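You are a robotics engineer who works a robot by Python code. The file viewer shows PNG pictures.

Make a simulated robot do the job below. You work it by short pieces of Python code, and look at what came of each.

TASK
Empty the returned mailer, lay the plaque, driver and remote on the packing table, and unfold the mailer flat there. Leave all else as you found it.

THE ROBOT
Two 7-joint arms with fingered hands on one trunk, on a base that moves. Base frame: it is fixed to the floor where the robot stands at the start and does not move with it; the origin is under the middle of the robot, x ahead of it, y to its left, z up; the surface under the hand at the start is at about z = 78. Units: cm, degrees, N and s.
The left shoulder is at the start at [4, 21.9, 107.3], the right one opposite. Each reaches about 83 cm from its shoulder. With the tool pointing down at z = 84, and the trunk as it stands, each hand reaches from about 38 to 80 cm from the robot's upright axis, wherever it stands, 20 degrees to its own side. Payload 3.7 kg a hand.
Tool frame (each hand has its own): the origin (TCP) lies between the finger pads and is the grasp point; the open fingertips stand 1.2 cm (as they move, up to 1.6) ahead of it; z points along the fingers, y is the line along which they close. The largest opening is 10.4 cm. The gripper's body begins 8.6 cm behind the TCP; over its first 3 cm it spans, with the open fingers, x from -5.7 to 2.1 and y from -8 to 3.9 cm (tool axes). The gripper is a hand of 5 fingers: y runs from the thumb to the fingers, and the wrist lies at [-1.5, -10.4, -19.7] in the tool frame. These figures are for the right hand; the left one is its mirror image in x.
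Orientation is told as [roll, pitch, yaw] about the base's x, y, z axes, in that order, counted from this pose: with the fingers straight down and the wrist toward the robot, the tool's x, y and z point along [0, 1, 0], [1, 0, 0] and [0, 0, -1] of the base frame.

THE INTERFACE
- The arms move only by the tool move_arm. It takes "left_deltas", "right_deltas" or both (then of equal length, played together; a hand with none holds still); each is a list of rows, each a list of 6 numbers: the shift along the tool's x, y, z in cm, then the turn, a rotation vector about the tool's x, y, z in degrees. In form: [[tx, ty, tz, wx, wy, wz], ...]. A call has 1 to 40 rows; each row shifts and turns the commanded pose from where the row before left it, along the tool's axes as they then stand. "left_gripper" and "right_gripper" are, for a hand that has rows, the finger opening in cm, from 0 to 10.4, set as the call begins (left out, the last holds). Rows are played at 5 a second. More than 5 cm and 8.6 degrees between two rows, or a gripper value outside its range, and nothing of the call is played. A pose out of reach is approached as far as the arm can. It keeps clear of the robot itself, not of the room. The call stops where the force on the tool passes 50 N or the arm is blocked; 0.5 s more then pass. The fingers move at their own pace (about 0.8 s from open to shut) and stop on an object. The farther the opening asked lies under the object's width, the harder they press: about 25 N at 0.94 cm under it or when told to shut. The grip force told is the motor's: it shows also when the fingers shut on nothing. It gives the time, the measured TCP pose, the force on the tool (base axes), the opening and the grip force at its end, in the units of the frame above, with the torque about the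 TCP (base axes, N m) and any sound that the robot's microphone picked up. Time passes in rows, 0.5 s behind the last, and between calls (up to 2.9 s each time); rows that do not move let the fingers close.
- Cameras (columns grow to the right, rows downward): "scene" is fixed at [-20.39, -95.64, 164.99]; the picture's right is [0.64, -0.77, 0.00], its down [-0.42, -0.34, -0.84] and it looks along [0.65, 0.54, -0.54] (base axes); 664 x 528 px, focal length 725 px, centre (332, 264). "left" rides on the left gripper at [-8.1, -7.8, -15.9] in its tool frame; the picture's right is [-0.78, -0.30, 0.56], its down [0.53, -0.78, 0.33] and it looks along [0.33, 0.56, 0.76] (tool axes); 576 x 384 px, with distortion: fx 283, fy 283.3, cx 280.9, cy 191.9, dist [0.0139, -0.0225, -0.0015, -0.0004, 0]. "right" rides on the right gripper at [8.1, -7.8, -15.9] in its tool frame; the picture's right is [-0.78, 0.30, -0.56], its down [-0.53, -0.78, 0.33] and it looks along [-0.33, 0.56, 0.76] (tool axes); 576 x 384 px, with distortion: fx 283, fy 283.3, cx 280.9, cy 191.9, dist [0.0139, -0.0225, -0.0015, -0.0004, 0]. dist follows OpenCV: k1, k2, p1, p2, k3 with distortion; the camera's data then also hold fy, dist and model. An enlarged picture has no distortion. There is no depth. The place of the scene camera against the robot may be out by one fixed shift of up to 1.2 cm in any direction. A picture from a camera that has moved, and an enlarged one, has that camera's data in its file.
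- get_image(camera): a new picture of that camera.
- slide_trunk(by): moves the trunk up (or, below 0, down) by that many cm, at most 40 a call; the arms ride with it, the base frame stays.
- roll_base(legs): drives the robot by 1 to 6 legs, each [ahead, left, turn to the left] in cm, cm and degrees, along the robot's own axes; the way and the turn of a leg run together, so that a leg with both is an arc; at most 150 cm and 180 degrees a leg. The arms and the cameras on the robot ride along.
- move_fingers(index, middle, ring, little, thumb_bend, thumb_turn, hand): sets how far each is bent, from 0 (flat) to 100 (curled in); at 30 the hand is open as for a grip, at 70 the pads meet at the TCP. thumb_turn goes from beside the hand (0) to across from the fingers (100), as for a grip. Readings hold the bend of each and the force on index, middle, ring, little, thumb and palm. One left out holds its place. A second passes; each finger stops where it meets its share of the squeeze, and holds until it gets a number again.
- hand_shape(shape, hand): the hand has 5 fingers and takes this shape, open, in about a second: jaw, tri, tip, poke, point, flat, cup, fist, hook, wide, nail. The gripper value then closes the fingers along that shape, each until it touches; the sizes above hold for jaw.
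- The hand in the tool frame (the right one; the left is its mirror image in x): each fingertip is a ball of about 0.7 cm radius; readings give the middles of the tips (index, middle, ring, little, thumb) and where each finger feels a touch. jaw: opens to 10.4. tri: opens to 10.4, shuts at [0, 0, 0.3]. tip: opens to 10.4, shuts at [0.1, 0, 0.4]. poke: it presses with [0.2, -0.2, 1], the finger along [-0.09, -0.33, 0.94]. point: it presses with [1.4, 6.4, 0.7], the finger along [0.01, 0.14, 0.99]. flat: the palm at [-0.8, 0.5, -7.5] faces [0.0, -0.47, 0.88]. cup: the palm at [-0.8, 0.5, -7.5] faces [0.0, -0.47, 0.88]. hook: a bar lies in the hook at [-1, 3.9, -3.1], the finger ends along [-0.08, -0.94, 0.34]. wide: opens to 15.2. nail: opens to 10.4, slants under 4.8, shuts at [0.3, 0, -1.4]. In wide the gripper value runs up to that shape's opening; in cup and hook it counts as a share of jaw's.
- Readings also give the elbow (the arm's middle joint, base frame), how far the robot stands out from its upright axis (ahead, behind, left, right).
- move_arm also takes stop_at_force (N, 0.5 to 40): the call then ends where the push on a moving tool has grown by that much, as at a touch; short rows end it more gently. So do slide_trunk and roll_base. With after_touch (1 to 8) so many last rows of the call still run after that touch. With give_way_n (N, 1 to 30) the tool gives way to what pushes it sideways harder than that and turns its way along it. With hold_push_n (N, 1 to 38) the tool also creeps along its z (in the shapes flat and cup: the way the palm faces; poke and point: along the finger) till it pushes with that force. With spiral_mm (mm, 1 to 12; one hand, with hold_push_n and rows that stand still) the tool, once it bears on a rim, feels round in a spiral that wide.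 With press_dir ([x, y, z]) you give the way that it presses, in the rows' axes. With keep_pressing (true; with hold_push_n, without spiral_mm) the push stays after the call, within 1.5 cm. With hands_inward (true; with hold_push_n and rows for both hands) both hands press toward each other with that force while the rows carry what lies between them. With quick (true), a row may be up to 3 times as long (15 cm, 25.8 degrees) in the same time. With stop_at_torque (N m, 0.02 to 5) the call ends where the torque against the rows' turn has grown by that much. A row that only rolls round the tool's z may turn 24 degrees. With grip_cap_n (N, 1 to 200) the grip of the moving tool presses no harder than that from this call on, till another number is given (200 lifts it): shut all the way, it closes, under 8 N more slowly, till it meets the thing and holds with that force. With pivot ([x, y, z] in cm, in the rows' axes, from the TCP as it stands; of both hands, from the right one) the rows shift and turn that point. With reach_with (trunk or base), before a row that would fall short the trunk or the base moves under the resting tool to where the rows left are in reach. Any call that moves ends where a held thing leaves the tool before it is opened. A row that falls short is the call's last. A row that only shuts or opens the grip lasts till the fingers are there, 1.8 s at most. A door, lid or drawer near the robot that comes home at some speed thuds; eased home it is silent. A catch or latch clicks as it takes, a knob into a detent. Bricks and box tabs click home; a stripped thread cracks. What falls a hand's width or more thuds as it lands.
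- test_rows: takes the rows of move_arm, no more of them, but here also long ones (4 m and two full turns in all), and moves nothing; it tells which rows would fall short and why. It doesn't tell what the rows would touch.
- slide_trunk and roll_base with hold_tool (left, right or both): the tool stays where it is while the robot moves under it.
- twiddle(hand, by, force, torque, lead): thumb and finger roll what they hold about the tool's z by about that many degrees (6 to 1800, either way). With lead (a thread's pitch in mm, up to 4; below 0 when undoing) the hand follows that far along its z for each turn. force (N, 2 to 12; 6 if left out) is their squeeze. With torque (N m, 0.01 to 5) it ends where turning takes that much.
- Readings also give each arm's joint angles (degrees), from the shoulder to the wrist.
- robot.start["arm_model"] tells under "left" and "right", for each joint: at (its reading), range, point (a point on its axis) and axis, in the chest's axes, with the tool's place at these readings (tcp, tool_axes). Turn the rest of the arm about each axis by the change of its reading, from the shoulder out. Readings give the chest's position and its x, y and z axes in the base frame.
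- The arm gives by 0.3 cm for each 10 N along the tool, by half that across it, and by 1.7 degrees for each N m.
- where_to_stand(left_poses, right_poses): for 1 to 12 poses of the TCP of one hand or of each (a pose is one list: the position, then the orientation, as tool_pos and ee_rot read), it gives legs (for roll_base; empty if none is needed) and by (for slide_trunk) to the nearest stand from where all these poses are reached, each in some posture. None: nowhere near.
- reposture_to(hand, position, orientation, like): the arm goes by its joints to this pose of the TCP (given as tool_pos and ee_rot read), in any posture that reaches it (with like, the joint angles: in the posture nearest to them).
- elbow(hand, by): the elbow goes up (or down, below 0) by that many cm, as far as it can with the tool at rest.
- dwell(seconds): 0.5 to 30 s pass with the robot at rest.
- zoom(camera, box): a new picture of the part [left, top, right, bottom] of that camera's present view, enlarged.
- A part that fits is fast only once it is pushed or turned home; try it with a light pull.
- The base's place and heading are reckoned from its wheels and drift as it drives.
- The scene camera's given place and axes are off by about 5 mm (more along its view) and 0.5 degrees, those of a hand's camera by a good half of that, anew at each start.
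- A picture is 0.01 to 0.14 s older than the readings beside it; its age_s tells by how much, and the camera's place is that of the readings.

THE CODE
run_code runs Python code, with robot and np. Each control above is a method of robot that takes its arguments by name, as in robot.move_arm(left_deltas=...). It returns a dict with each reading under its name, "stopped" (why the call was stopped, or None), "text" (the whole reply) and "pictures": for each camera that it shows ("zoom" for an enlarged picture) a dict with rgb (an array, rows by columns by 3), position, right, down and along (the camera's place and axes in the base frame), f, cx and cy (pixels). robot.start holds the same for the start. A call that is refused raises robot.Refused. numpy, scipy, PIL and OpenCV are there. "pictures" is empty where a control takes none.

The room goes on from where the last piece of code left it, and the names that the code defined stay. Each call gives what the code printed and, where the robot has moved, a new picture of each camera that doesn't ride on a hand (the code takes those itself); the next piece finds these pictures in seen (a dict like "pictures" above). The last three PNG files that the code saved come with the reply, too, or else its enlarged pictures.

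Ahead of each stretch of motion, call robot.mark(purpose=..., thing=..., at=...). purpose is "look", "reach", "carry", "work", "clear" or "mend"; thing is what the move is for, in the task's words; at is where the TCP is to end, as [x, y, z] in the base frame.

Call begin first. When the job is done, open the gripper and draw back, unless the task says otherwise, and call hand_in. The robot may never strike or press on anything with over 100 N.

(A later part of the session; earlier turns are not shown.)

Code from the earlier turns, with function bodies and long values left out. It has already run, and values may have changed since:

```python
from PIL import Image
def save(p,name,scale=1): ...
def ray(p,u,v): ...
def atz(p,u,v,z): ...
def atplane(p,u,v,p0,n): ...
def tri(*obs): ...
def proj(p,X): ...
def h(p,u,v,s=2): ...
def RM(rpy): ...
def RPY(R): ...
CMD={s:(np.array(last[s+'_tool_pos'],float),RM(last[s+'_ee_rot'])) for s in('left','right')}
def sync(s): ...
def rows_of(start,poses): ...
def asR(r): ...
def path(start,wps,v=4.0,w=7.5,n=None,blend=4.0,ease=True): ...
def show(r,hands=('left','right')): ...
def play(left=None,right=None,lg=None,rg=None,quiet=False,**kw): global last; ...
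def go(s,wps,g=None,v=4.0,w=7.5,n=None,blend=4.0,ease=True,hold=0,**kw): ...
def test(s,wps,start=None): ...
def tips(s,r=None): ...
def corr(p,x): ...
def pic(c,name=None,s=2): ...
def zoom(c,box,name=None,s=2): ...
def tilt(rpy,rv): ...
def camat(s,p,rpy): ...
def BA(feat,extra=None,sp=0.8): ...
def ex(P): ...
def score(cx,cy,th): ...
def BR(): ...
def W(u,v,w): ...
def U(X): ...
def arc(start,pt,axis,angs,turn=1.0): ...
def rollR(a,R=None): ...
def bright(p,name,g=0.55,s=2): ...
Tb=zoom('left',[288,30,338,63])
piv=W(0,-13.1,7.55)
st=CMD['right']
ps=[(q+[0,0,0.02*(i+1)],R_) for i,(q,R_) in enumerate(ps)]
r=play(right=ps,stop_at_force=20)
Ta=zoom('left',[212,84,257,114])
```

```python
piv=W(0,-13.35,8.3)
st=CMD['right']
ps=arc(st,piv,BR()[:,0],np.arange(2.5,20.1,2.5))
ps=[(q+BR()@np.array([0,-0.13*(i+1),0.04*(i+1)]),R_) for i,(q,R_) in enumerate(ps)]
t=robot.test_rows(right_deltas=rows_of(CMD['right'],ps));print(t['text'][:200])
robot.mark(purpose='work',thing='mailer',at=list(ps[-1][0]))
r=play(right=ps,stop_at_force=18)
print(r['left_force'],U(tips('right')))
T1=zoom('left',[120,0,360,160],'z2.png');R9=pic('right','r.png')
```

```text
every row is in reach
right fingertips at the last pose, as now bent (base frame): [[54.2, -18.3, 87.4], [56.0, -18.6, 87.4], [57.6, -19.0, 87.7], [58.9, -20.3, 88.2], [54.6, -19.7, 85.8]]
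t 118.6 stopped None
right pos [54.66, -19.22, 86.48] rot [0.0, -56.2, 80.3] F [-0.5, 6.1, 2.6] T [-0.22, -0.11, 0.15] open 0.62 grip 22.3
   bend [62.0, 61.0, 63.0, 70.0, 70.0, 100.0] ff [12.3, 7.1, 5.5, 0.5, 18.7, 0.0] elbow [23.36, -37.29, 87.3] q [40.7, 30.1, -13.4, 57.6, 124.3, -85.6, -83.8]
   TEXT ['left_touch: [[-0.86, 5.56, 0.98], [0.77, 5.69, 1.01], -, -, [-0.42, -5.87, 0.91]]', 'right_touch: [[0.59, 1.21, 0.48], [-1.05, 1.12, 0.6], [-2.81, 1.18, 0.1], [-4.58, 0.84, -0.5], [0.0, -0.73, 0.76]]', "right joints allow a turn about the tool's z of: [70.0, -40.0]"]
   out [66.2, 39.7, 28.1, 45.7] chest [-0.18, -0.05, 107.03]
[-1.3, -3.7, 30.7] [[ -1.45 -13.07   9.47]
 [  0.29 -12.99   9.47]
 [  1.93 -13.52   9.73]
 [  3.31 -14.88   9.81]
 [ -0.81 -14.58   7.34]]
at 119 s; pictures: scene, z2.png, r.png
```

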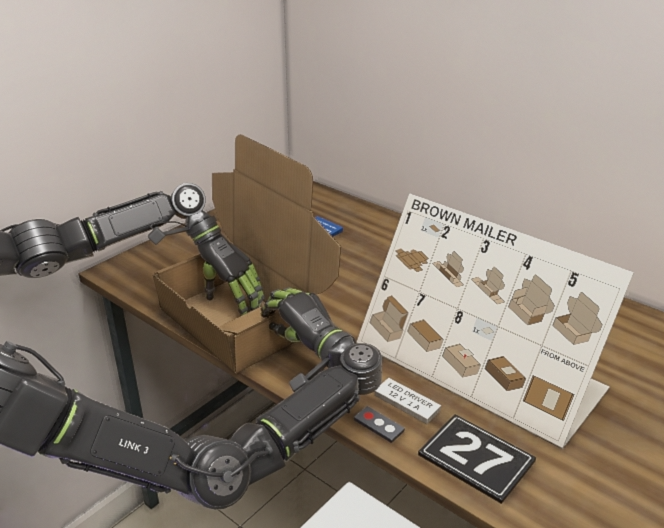

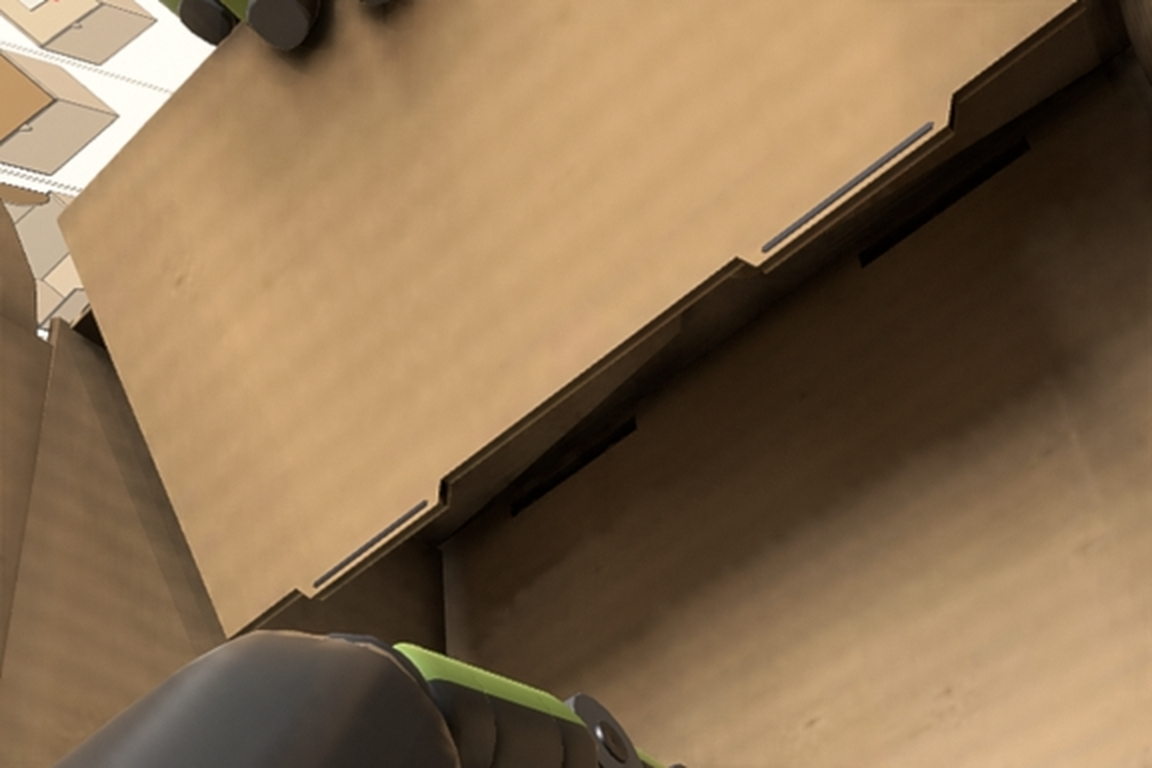

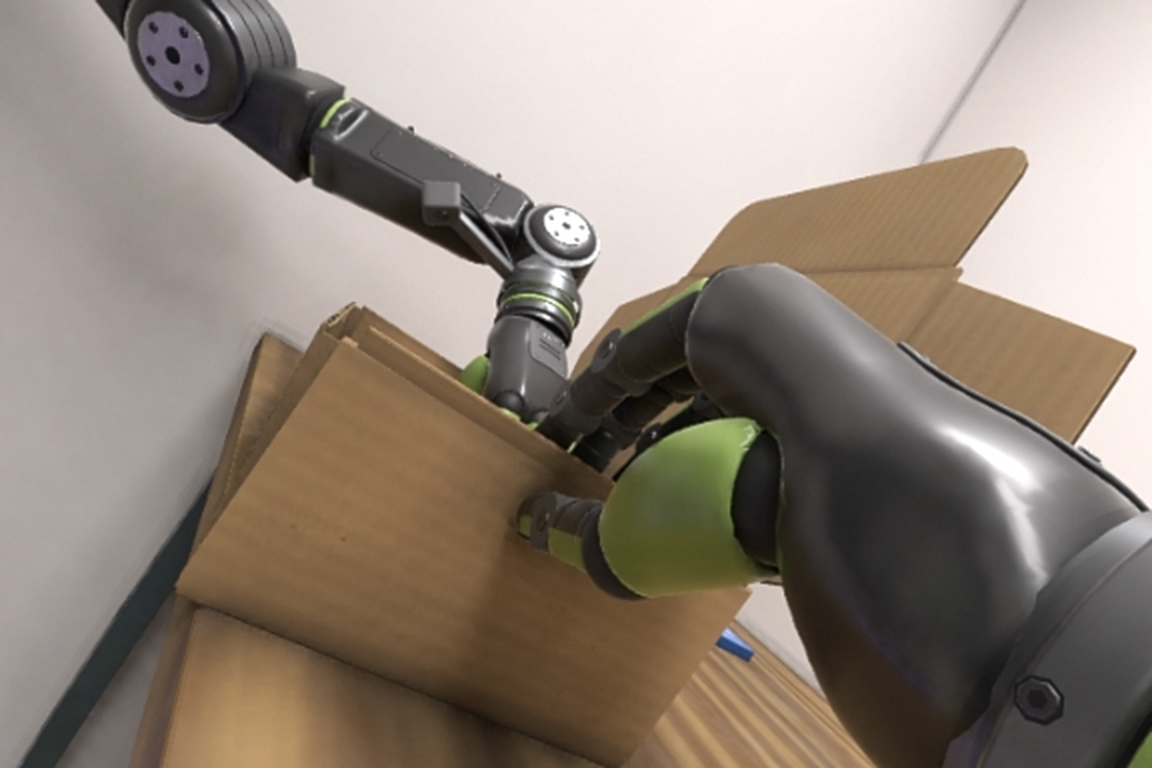

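```python
st=CMD['right'];print(U(st[0]))
ps=arc(st,W(0,-13.3,0.2),BR()[:,0],np.arange(2.5,25.1,2.5),turn=-0.25)
ps=[(q+np.array([0,0,0.03*min(i+1,6)]),R_) for i,(q,R_) in enumerate(ps)]
robot.mark(purpose='work',thing='mailer',at=list(ps[-1][0]))
r=play(right=ps,rg=0,grip_cap_n=12,stop_at_force=15)
print(r['left_force'],U(tips('right')))
L9=pic('left','l.png');R9=pic('right','r.png');T4=zoom('scene',[180,250,340,380],'z3.png',1.6)
```

```text
[ -0.8  -14.43   8.36]
t 121.1 stopped None
right pos [54.13, -22.86, 86.24] rot [-0.5, -51.2, 80.3] F [-1.0, -1.2, 13.8] T [0.22, -0.12, 0.0] open 0.83 grip 5.5
   bend [62.0, 60.0, 64.0, 70.0, 72.0, 100.0] ff [5.6, 8.8, 0.0, 0.0, 2.4, 0.1] elbow [23.11, -39.73, 88.89] q [42.2, 34.9, -15.8, 56.9, 124.3, -87.4, -83.6]
   TEXT ['left_touch: [[-0.84, 5.51, 1.02], [0.83, 5.63, 1.09], -, -, [-0.34, -6.02, 0.96]]', 'right_touch: [[0.62, 1.35, 0.76], [-1.31, 1.7, 1.21], -, -, [-0.05, 0.02, 0.44]]', "right joints allow a turn about the tool's z of: [260.0, -40.0]"]
   out [66.2, 39.8, 28.0, 49.0] chest [-0.34, -0.15, 106.79]
[-0.3, -4.1, 31.6] [[ -1.39 -16.62   9.22]
 [  0.28 -16.62   9.42]
 [  1.96 -17.17   9.33]
 [  3.48 -18.46   9.77]
 [ -0.83 -18.17   7.45]]
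at 121 s; pictures: scene, l.png, r.png, z3.png
```

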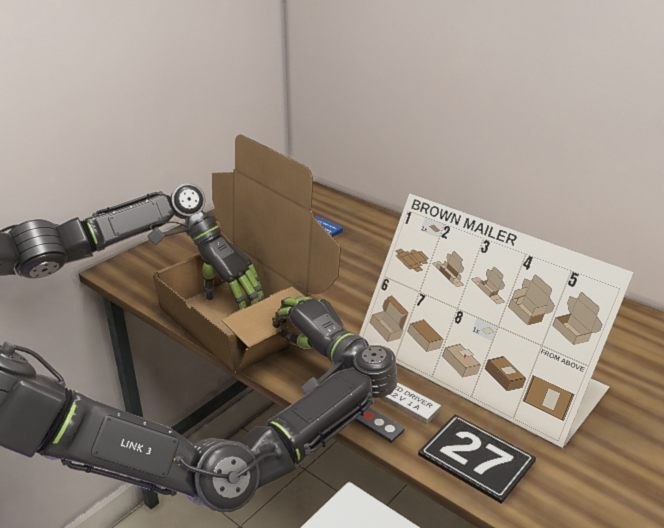

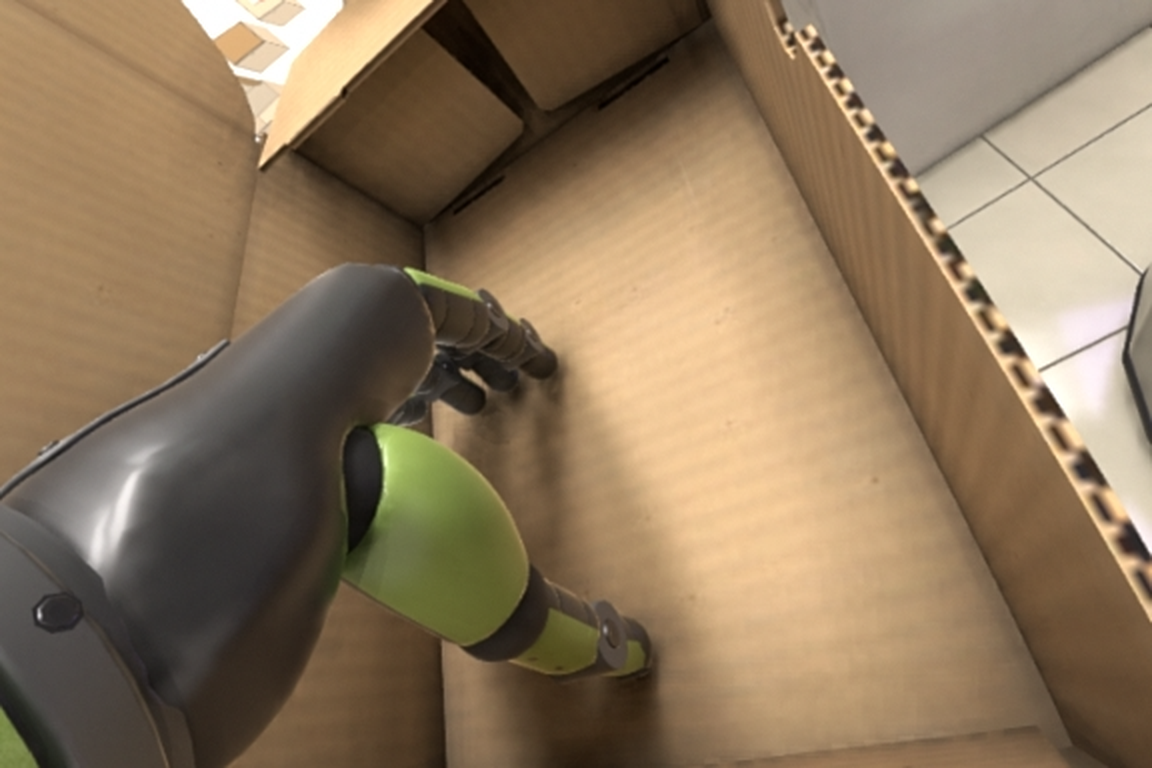

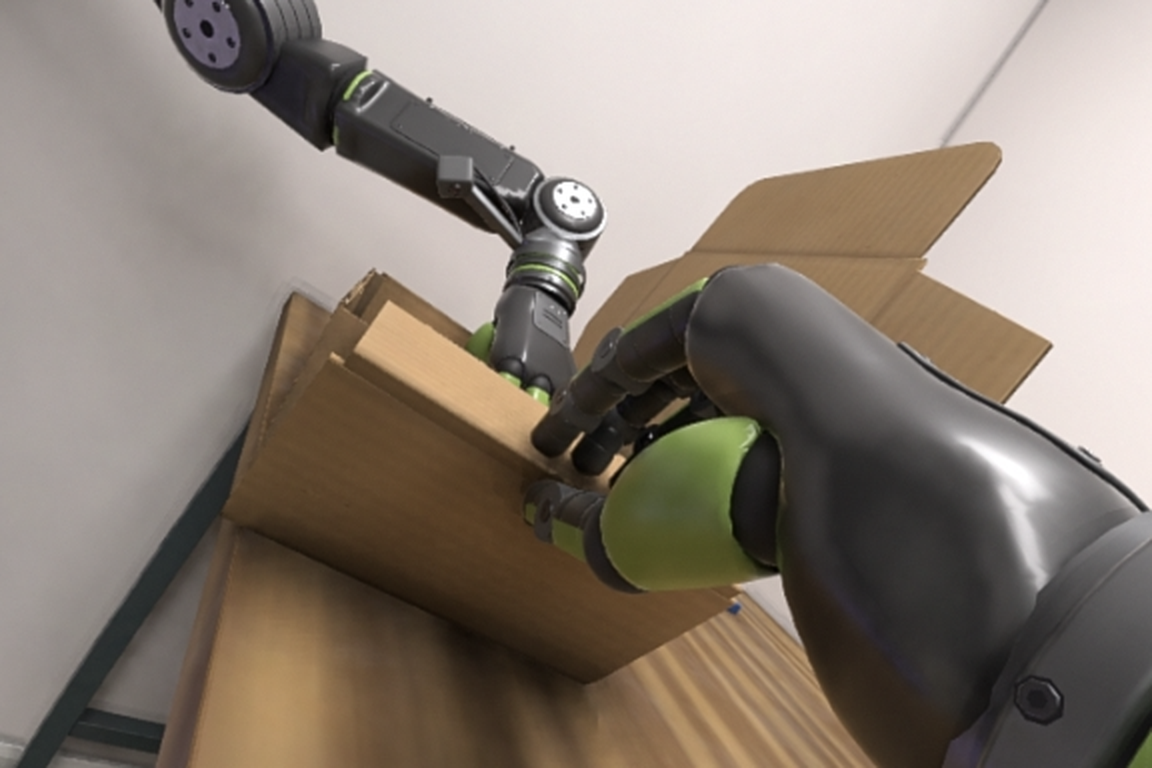

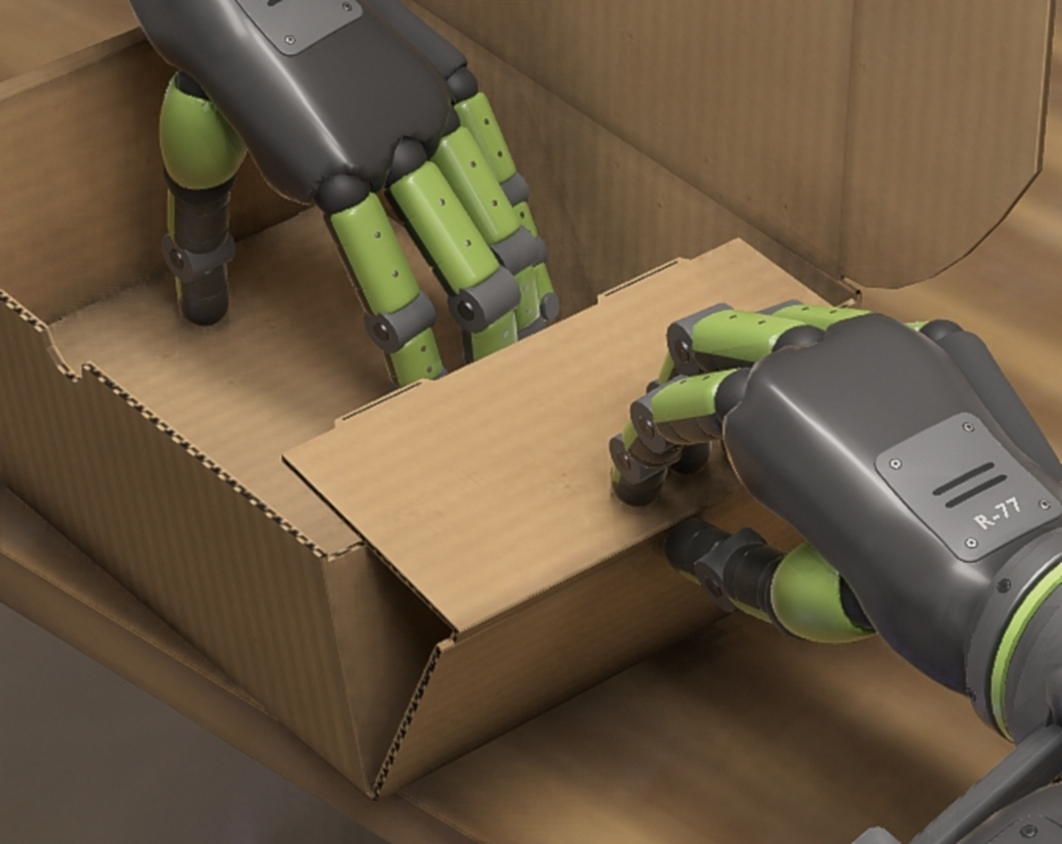

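```python
robot.mark(purpose='reach',thing='mailer',at=list(W(-2,-11,9)))
last=robot.hand_shape(shape='hook',hand='right');print(last['right_fingertips'],last['right_bend'],last['right_force'])
p,Q=CMD['right']
r=go('right',[(p+[0,0,2.5],rollR(45)),(W(-2,-10.3,11.5),rollR(0))],v=2.5,blend=1.5)
print(r['right_fingertips'],U(tips('right')))
R9=pic('right','r.png');T4=zoom('scene',[180,250,340,380],'z3.png',1.6)
```

```text
[[0.75, 3.25, -1.69], [-0.96, 4.11, -0.79], [-2.81, 3.55, -1.39], [-4.7, 2.64, -2.72], [4.86, 4.91, -4.33]] [59.0, 48.0, 53.0, 62.0, 75.0, 16.0] [0.6, 0.8, 0.1]
t 125.7 stopped None
right pos [54.16, -15.22, 89.57] rot [0.1, -0.7, 79.7] F [-0.4, -0.3, 0.1] T [0.01, -0.03, 0.0] open 4.0 grip 0.0
   bend [60.0, 53.0, 58.0, 67.0, 77.0, 13.0] ff [0.0, 0.0, 0.0, 0.1, 0.0, 0.0] elbow [29.87, -37.49, 97.48] q [66.5, 32.1, -43.3, 77.2, 88.3, -89.6, -43.3]
   TEXT ['left_touch: [[-1.0, 5.54, 1.03], [0.76, 5.61, 1.08], -, -, [-0.37, -5.8, 0.86]]', "right joints allow a turn about the tool's z of: [230.0, -60.0]"]
   out [66.3, 39.7, 28.0, 45.6] chest [-0.2, -0.24, 107.0]
[[0.75, 3.25, -1.69], [-1.02, 3.68, -0.99], [-2.88, 3.06, -1.64], [-4.73, 2.16, -2.99], [4.88, 4.87, -4.21]] [[-2.63 -7.27 13.22]
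 [-0.85 -6.87 12.52]
 [ 0.99 -7.53 13.16]
 [ 2.83 -8.49 14.5 ]
 [-6.72 -5.59 15.77]]
at 126 s; pictures: scene, r.png, z3.png
```

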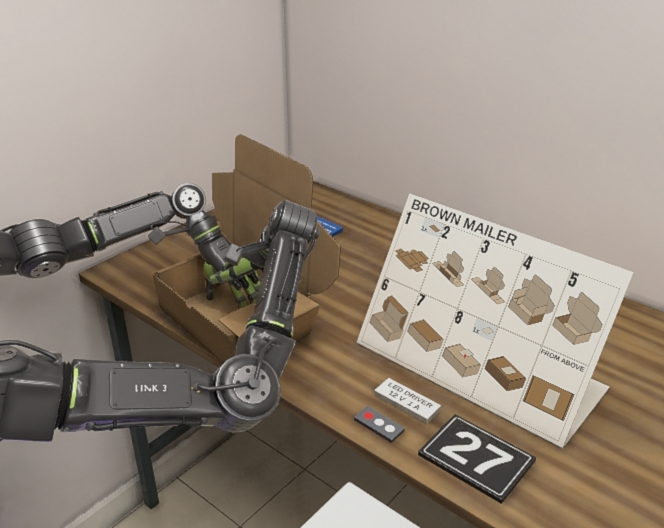

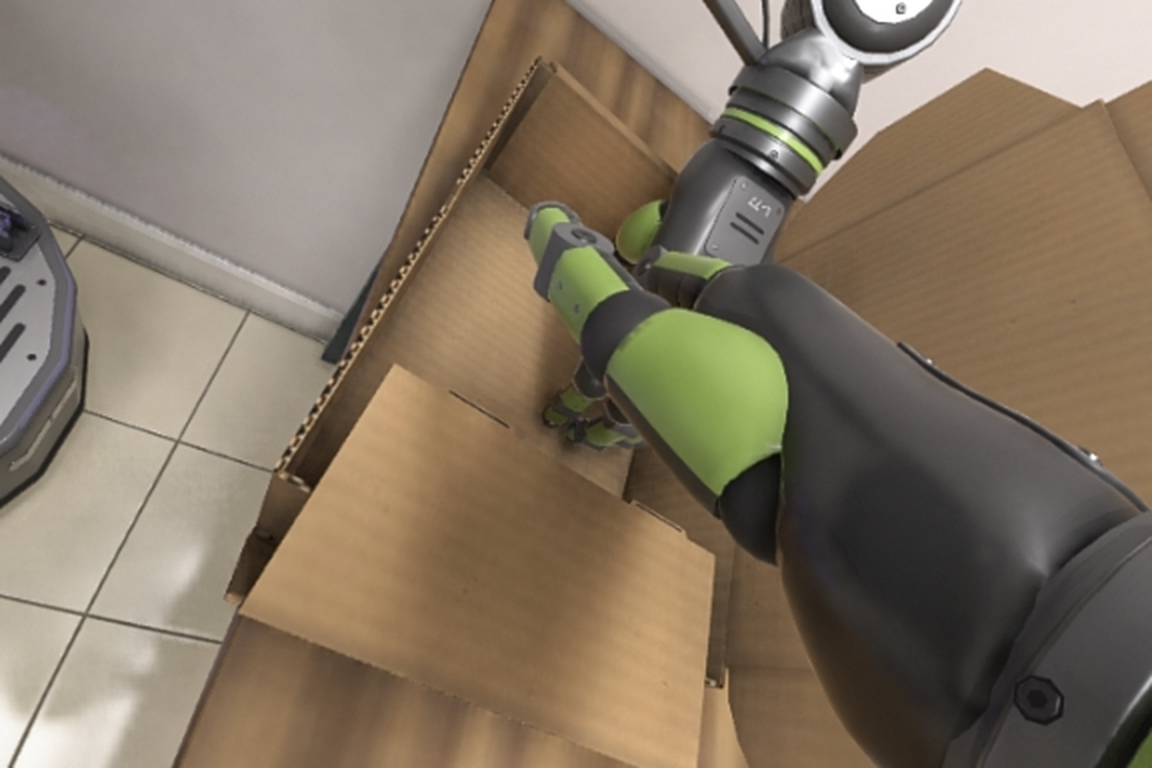

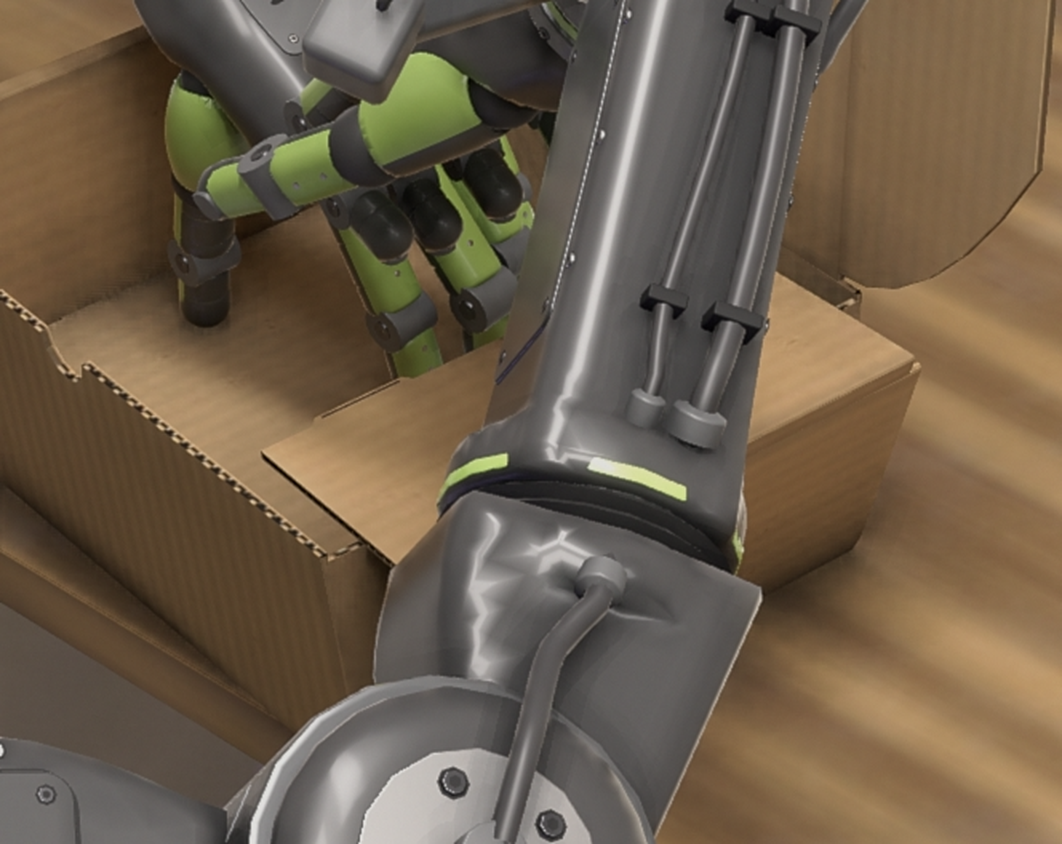

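```python
X,e=tri(h(R9,395,365),h(T4,262,455,1.6));print(U(X),e)
X2,e=tri(h(R9,700,765),h(T4,917,362,1.6));print(U(X2),e)
print(U(atz(*h(R9,715,553),X[2])),U(atz(*h(R9,240,613),X2[2])))
L9=pic('left','l.png')
```

```text
[-8.01 -7.81  8.25] [0.13, 0.13]
[  9.6  -15.94   7.79] [0.29, 0.29]
[ 8.84 -7.48  8.25] [ -8.35 -16.71   7.79]
at 126 s; pictures: l.png
```

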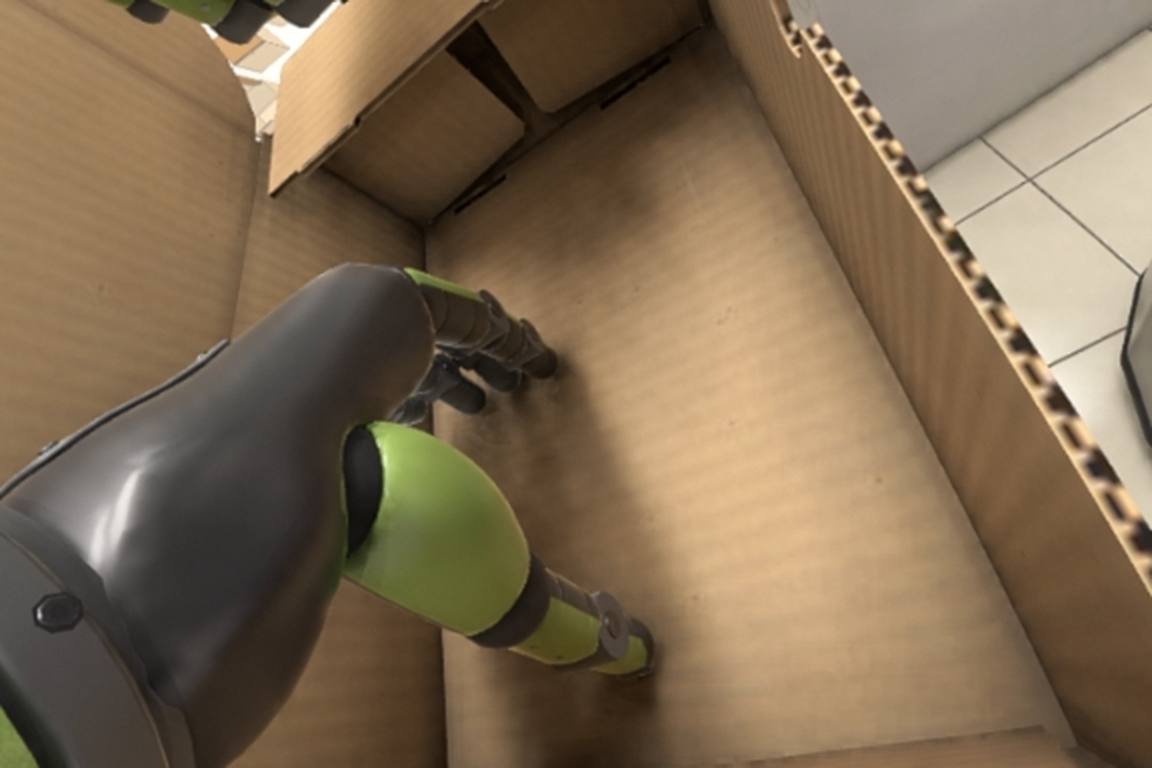

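```python
R0w=rollR(0);uu=-3.2
robot.mark(purpose='reach',thing='mailer',at=list(W(uu,-12,5.7)))
r=go('right',[(W(uu,-9.1,10.0),R0w),(W(uu,-9.1,5.7),R0w),(W(uu,-12.0,5.6),R0w)],v=1.3,blend=0.8,quiet=True)
print(r['stopped'],r['right_force'],r['right_finger forces'],r['left_force'])
wp=[(W(uu,-12.6,8.2),R0w),(W(uu,-13.2,9.2),R0w)]
for i,a in enumerate(np.arange(8,-51,-8.3)):
    c=np.array([-13.3+10.8*np.sin(np.radians(a)),0.2+10.8*np.cos(np.radians(a))])
    wp.append((W(uu+0.3*i,c[0]-3.2,c[1]-1.7),R0w))
wp+=[(W(-1,-28.6,4.2),R0w),(W(-1,-30.8,2.3),R0w),(W(-1,-31.6,1.2),R0w)]
ps=path(CMD['right'],wp,v=1.6,blend=1.0)
t=robot.test_rows(right_deltas=rows_of(CMD['right'],ps));print(len(ps),t['text'][:200])
robot.mark(purpose='work',thing='mailer',at=list(ps[-1][0]))
r=play(right=ps)
L9=pic('left','l.png');R9=pic('right','r.png');T4=zoom('scene',[200,260,400,420],'z3.png',1.6)
```

```text
None [0.0, -0.2, 0.6] [0.0, 0.1, 0.1, 0.1, 0.1, 0.0] [-1.1, -2.7, 32.5]
17 every row is in reach
right fingertips at the last pose, as now bent (base frame): [[51.2, -33.0, 80.9], [53.1, -32.9, 80.2], [54.7, -33.8, 80.7], [56.4, -35.0, 82.1], [47.5, -30.7, 83.4]]
t 131.9 stopped None
right pos [51.49, -36.47, 79.02] rot [0.5, -0.6, 79.8] F [0.5, 0.6, 0.0] T [0.05, -0.01, -0.03] open 3.99 grip 0.1
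   bend [60.0, 52.0, 58.0, 68.0, 77.0, 13.0] ff [0.0, 0.7, 0.0, 0.0, 0.1, 0.0] elbow [22.05, -45.39, 95.51] q [53.6, 49.7, -38.0, 62.6, 96.1, -90.5, -76.7]
   TEXT ['left_touch: [[-0.98, 5.54, 0.98], [0.7, 5.64, 0.98], -, -, [-0.43, -6.01, 0.89]]', 'right_touch: [-, [-1.49, 3.32, -0.28], -, -, -]', "right joints allow a turn about the tool's z of: [240.0, -90.0]"]
   out [66.3, 39.6, 27.9, 53.2] chest [-0.12, -0.15, 107.1]
at 132 s; pictures: scene, l.png, r.png, z3.png
```

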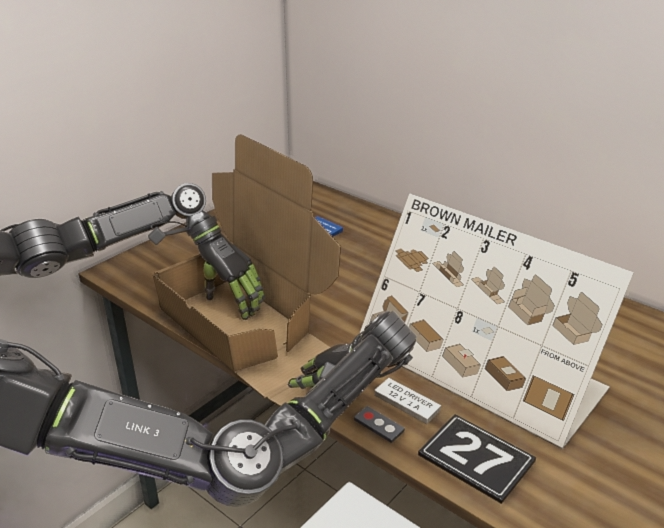

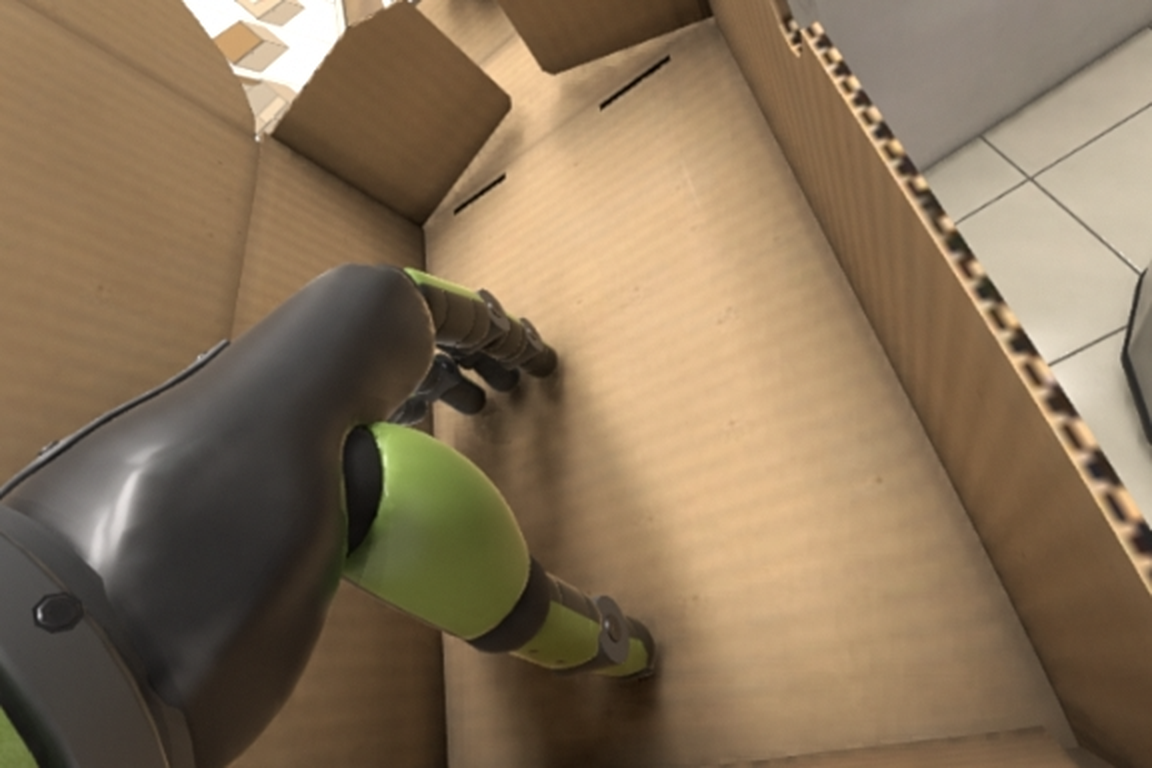

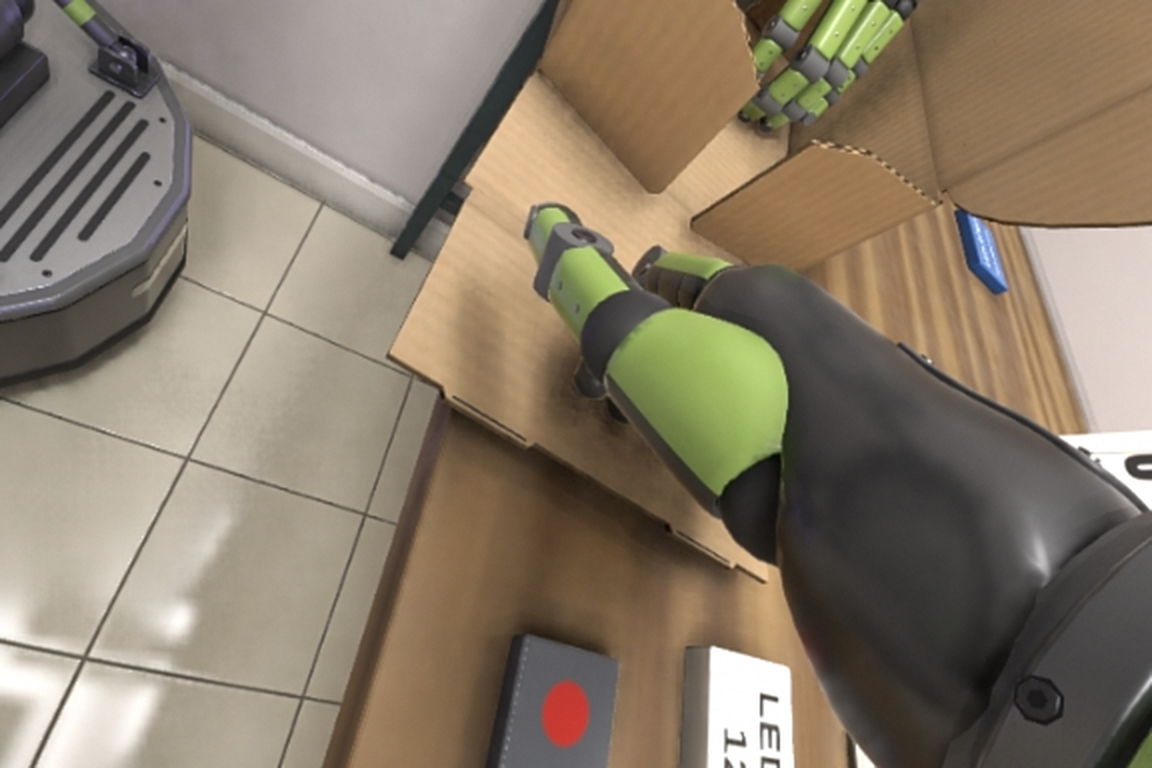

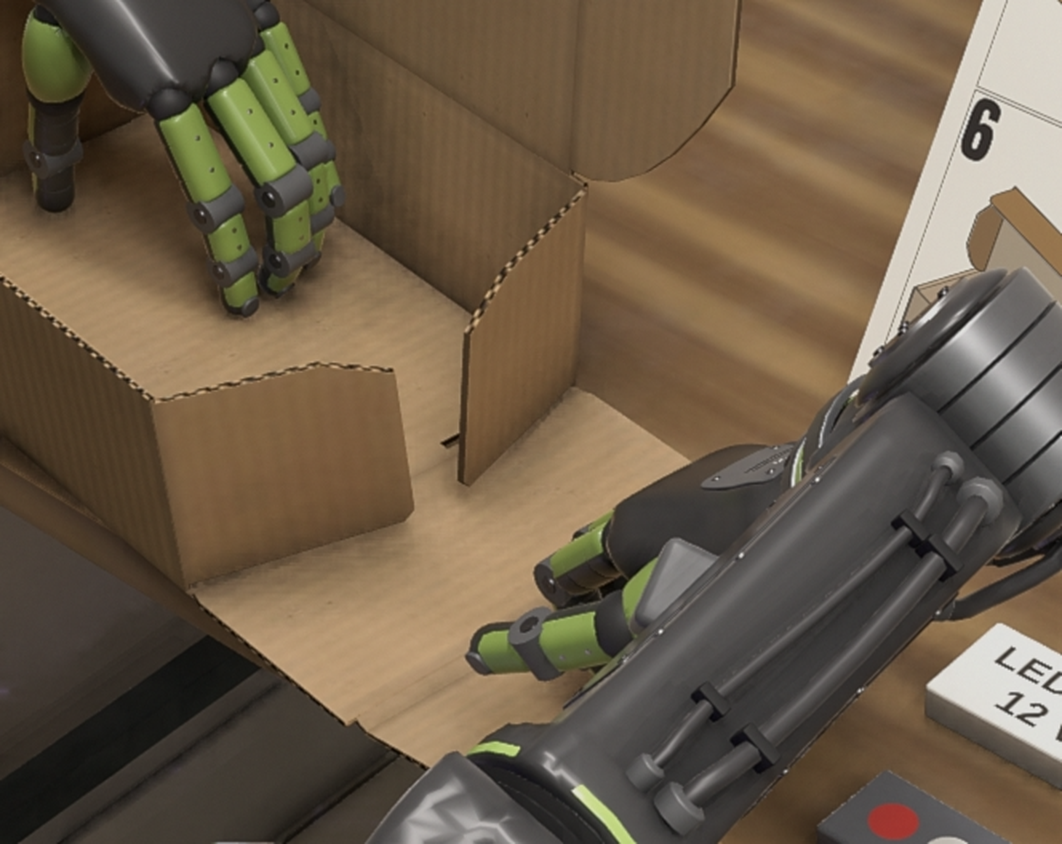

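```python
robot.mark(purpose='work',thing='mailer',at=list(W(-1,-31.3,0.1)))
r=go('right',[(W(-1,-31.3,-0.6),R0w)],v=0.4,ease=False,stop_at_force=8)
print(U(last['right_tool_pos']))
robot.mark(purpose='reach',thing='mailer',at=list(W(-1.5,-23,8)))
r=go('right',[(W(-1,-30.5,4),R0w),(W(-1.5,-26,9),R0w)],v=2.5,blend=1.5,quiet=True)
R9=pic('right','r.png');T4=zoom('scene',[200,290,400,450],'z3.png',1.6)
```

```text
t 133.5 stopped None
right pos [51.66, -35.85, 77.81] rot [0.0, -0.9, 79.7] F [-0.4, -1.6, 6.3] T [0.21, -0.12, 0.04] open 3.92 grip 0.2
   bend [60.0, 55.0, 58.0, 68.0, 77.0, 13.0] ff [0.1, 6.7, 0.0, 0.1, 0.1, 0.1] elbow [21.93, -44.87, 95.37] q [52.3, 49.0, -37.9, 62.3, 95.9, -88.9, -77.6]
   TEXT ['left_touch: [[-0.9, 5.53, 0.95], [0.74, 5.63, 1.04], -, -, [-0.37, -6.07, 0.95]]', 'right_touch: [-, [-1.0, 3.15, -0.49], -, -, -]', "right joints allow a turn about the tool's z of: [240.0, -60.0]"]
   out [66.3, 39.7, 27.9, 52.9] chest [-0.17, -0.14, 107.1]
[ -1.16 -31.28  -0.27]
at 135 s; pictures: scene, r.png, z3.png
```

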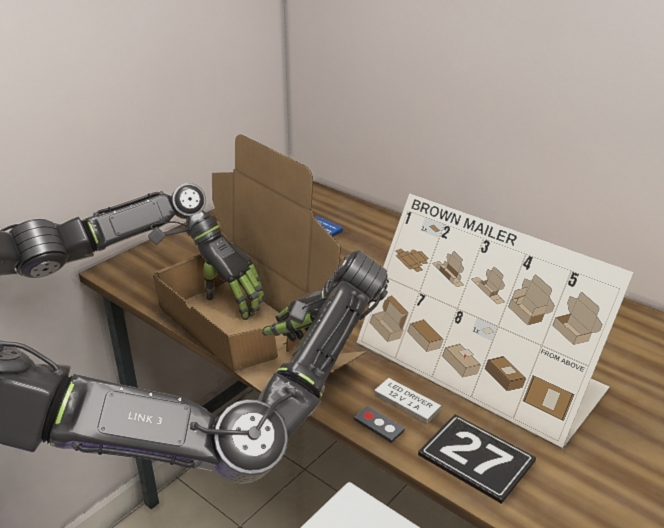

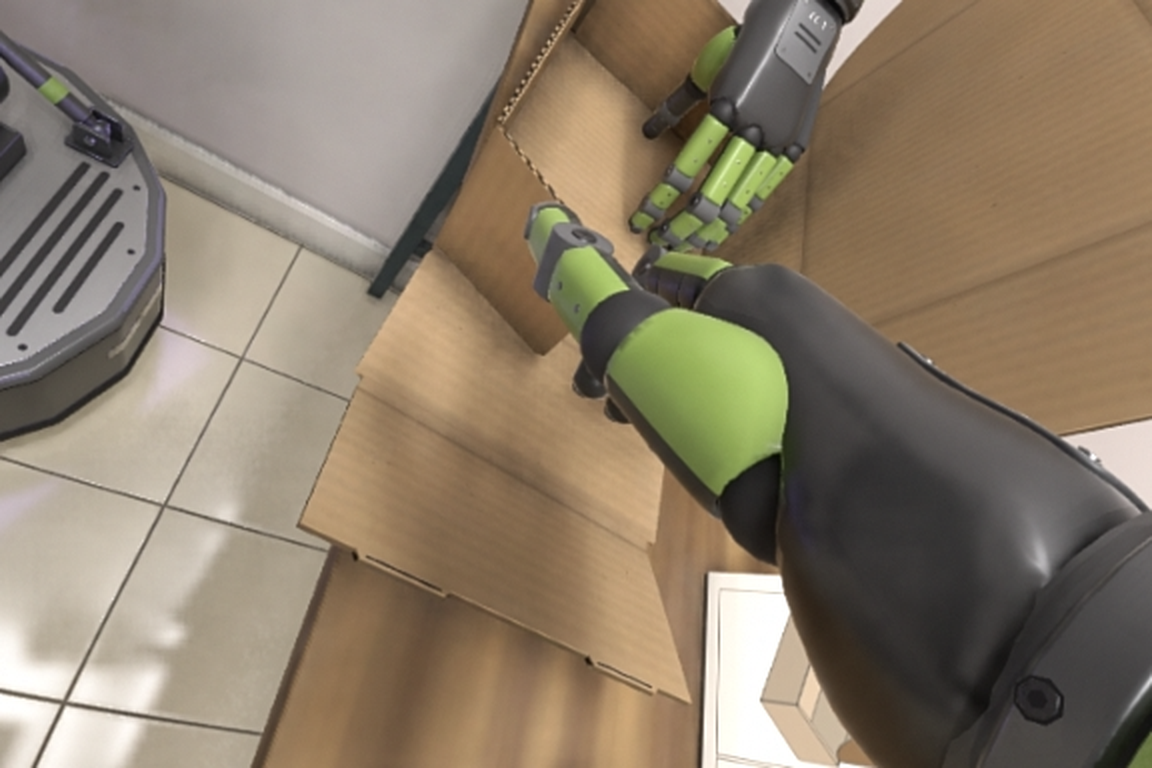

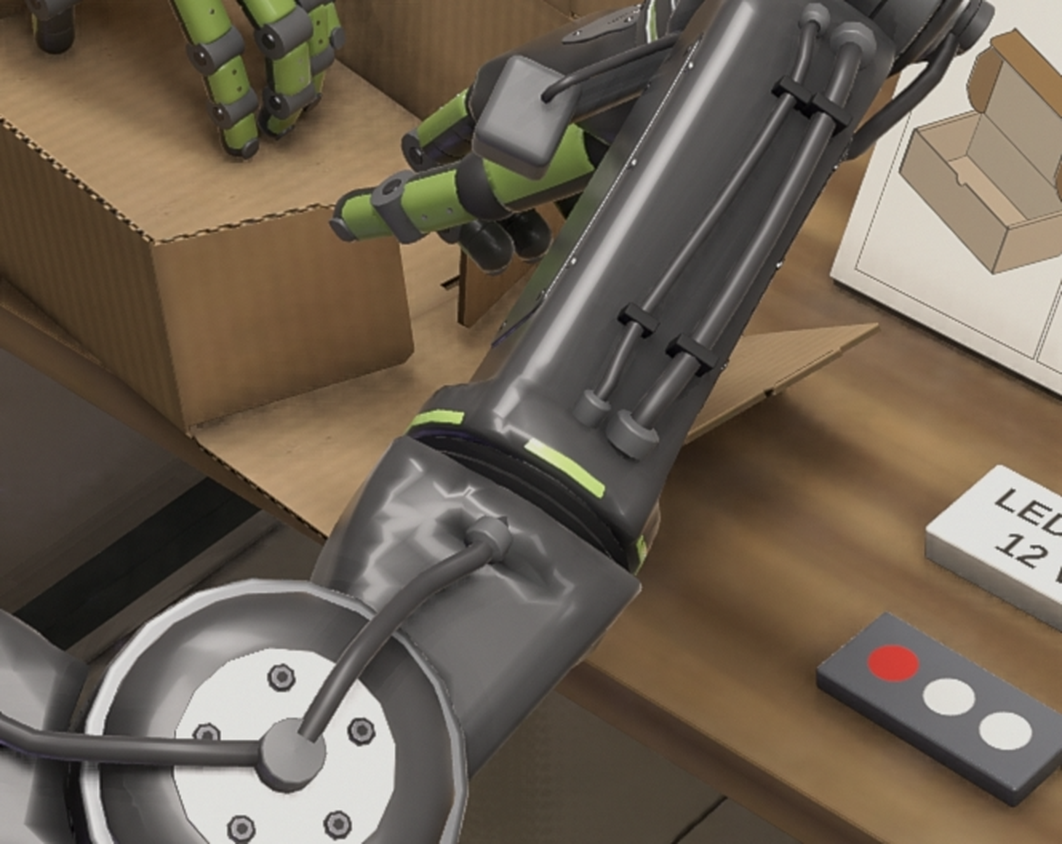

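```python
X,e=tri(h(R9,691,703),h(T4,879,323,1.6));print('free edge back corner',U(X),e)
for nm,u,v,uu_ in[('free front',298,526,-8.25),('free back',691,703,8.25),('h3 back',648,552,8.25),('outer end back',654,543,8.8),('outer end front',357,373,-8.8),('h1 front',433,251,-8.8)]:
    P=[U(atz(*h(R9,u,v),78.08+z)) for z in(0.3,1,2,3,4,5,6)]
    print(nm,[tuple(np.round(p,1)) for p in P])
Z=zoom('right',[140,160,240,280],'z1.png')
```

```text
free edge back corner [  8.57 -29.74   5.52] [0.12, 0.12]
free front [(np.float64(-7.6), np.float64(-28.8), np.float64(0.3)), (np.float64(-7.7), np.float64(-28.9), np.float64(1.0)), (np.float64(-7.8), np.float64(-29.1), np.float64(2.0)), (np.float64(-7.9), np.float64(-29.3), np.float64(3.0)), (np.float64(-8.0), np.float64(-29.5), np.float64(4.0)), (np.float64(-8.1), np.float64(-29.7), np.float64(5.0)), (np.float64(-8.2), np.float64(-29.9), np.float64(6.0))]
free back [(np.float64(13.9), np.float64(-28.6), np.float64(0.3)), (np.float64(13.2), np.float64(-28.7), np.float64(1.0)), (np.float64(12.3), np.float64(-29.0), np.float64(2.0)), (np.float64(11.3), np.float64(-29.2), np.float64(3.0)), (np.float64(10.3), np.float64(-29.4), np.float64(4.0)), (np.float64(9.3), np.float64(-29.6), np.float64(5.0)), (np.float64(8.3), np.float64(-29.8), np.float64(6.0))]
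h3 back [(np.float64(9.2), np.float64(-22.4), np.float64(0.3)), (np.float64(8.7), np.float64(-22.7), np.float64(1.0)), (np.float64(7.9), np.float64(-23.2), np.float64(2.0)), (np.float64(7.1), np.float64(-23.7), np.float64(3.0)), (np.float64(6.3), np.float64(-24.2), np.float64(4.0)), (np.float64(5.4), np.float64(-24.6), np.float64(5.0)), (np.float64(4.6), np.float64(-25.1), np.float64(6.0))]
outer end back [(np.float64(9.5), np.float64(-21.8), np.float64(0.3)), (np.float64(8.9), np.float64(-22.1), np.float64(1.0)), (np.float64(8.1), np.float64(-22.6), np.float64(2.0)), (np.float64(7.3), np.float64(-23.1), np.float64(3.0)), (np.float64(6.5), np.float64(-23.6), np.float64(4.0)), (np.float64(5.7), np.float64(-24.1), np.float64(5.0)), (np.float64(4.9), np.float64(-24.6), np.float64(6.0))]
outer end front [(np.float64(-8.7), np.float64(-21.9), np.float64(0.3)), (np.float64(-8.8), np.float64(-22.3), np.float64(1.0)), (np.float64(-8.8), np.float64(-22.8), np.float64(2.0)), (np.float64(-8.9), np.float64(-23.3), np.float64(3.0)), (np.float64(-8.9), np.float64(-23.7), np.float64(4.0)), (np.float64(-9.0), np.float64(-24.2), np.float64(5.0)), (np.float64(-9.0), np.float64(-24.7), np.float64(6.0))]
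h1 front [(np.float64(-8.7), np.float64(-13.6), np.float64(0.3)), (np.float64(-8.7), np.float64(-14.2), np.float64(1.0)), (np.float64(-8.8), np.float64(-15.1), np.float64(2.0)), (np.float64(-8.8), np.float64(-15.9), np.float64(3.0)), (np.float64(-8.9), np.float64(-16.7), np.float64(4.0)), (np.float64(-9.0), np.float64(-17.6), np.float64(5.0)), (np.float64(-9.0), np.float64(-18.4), np.float64(6.0))]
at 135 s; pictures: z1.png
```

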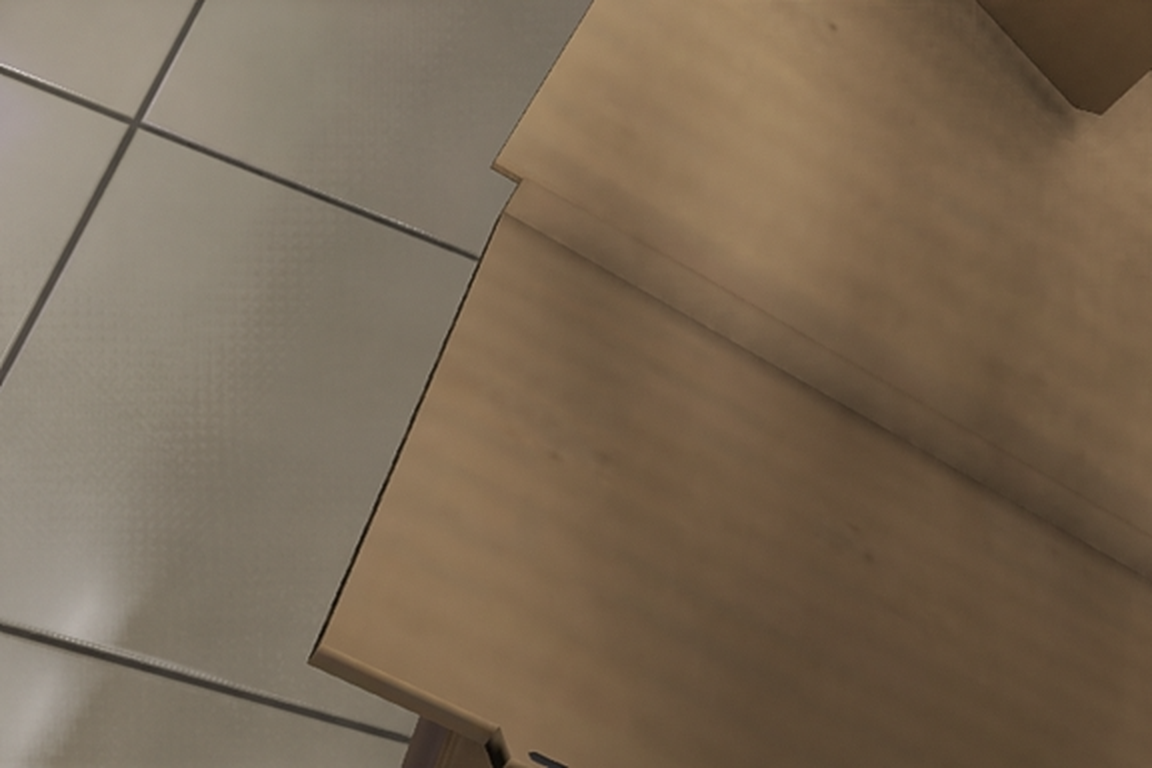

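```python
def onp(r,off=0,u=-3.0,h3=(-22.9,1.4),e=31):
    c,s=np.cos(np.radians(e)),np.sin(np.radians(e))
    return W(u,h3[0]-r*c+off*s,h3[1]+r*s+off*c)
robot.mark(purpose='reach',thing='mailer',at=list(onp(3.8)))
last=robot.hand_shape(shape='jaw',hand='right')
ps=path(CMD['right'],[(W(-3,-30,10),rollR(25)),(onp(10.6),rollR(46))],v=2.5,blend=1.5)
t=robot.test_rows(right_deltas=rows_of(CMD['right'],ps));print(len(ps),t['text'][:200])
r=play(right=ps,rg=3.4)
print(U(tips('right')))
R9=pic('right','r.png');T4=zoom('scene',[220,290,420,450],'z3.png',1.6)
```

```text
8 every row is in reach
right fingertips at the last pose, as now bent (base frame): [[49.6, -32.2, 88.8], [51.3, -32.5, 88.7], [52.8, -33.0, 88.9], [54.1, -34.8, 90.0], [48.2, -39.9, 80.6]]
t 138.2 stopped None
right pos [49.42, -36.41, 84.74] rot [0.3, -46.7, 79.5] F [0.0, 0.6, -0.5] T [-0.02, 0.03, -0.02] open 3.38 grip 0.0
   bend [57.0, 56.0, 57.0, 57.0, 58.0, 100.0] ff [0.1, 0.0, 0.0, 0.1, 0.0, 0.1] elbow [20.76, -44.71, 92.79] q [44.8, 46.5, -17.6, 41.8, 127.7, -103.3, -92.5]
   TEXT ['left_touch: [[-0.97, 5.51, 0.97], [0.7, 5.6, 0.91], -, -, [-0.33, -6.02, 0.89]]', "right joints allow a turn about the tool's z of: [240.0, -10.0]"]
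   out [66.3, 39.6, 27.9, 62.4] chest [-0.18, -0.22, 107.24]
[[ -3.72 -30.17   8.1 ]
 [ -2.24 -30.23   8.17]
 [ -0.51 -30.57   8.32]
 [  1.06 -31.25   9.42]
 [ -3.3  -33.66   4.63]]
at 138 s; pictures: scene, r.png, z3.png
```

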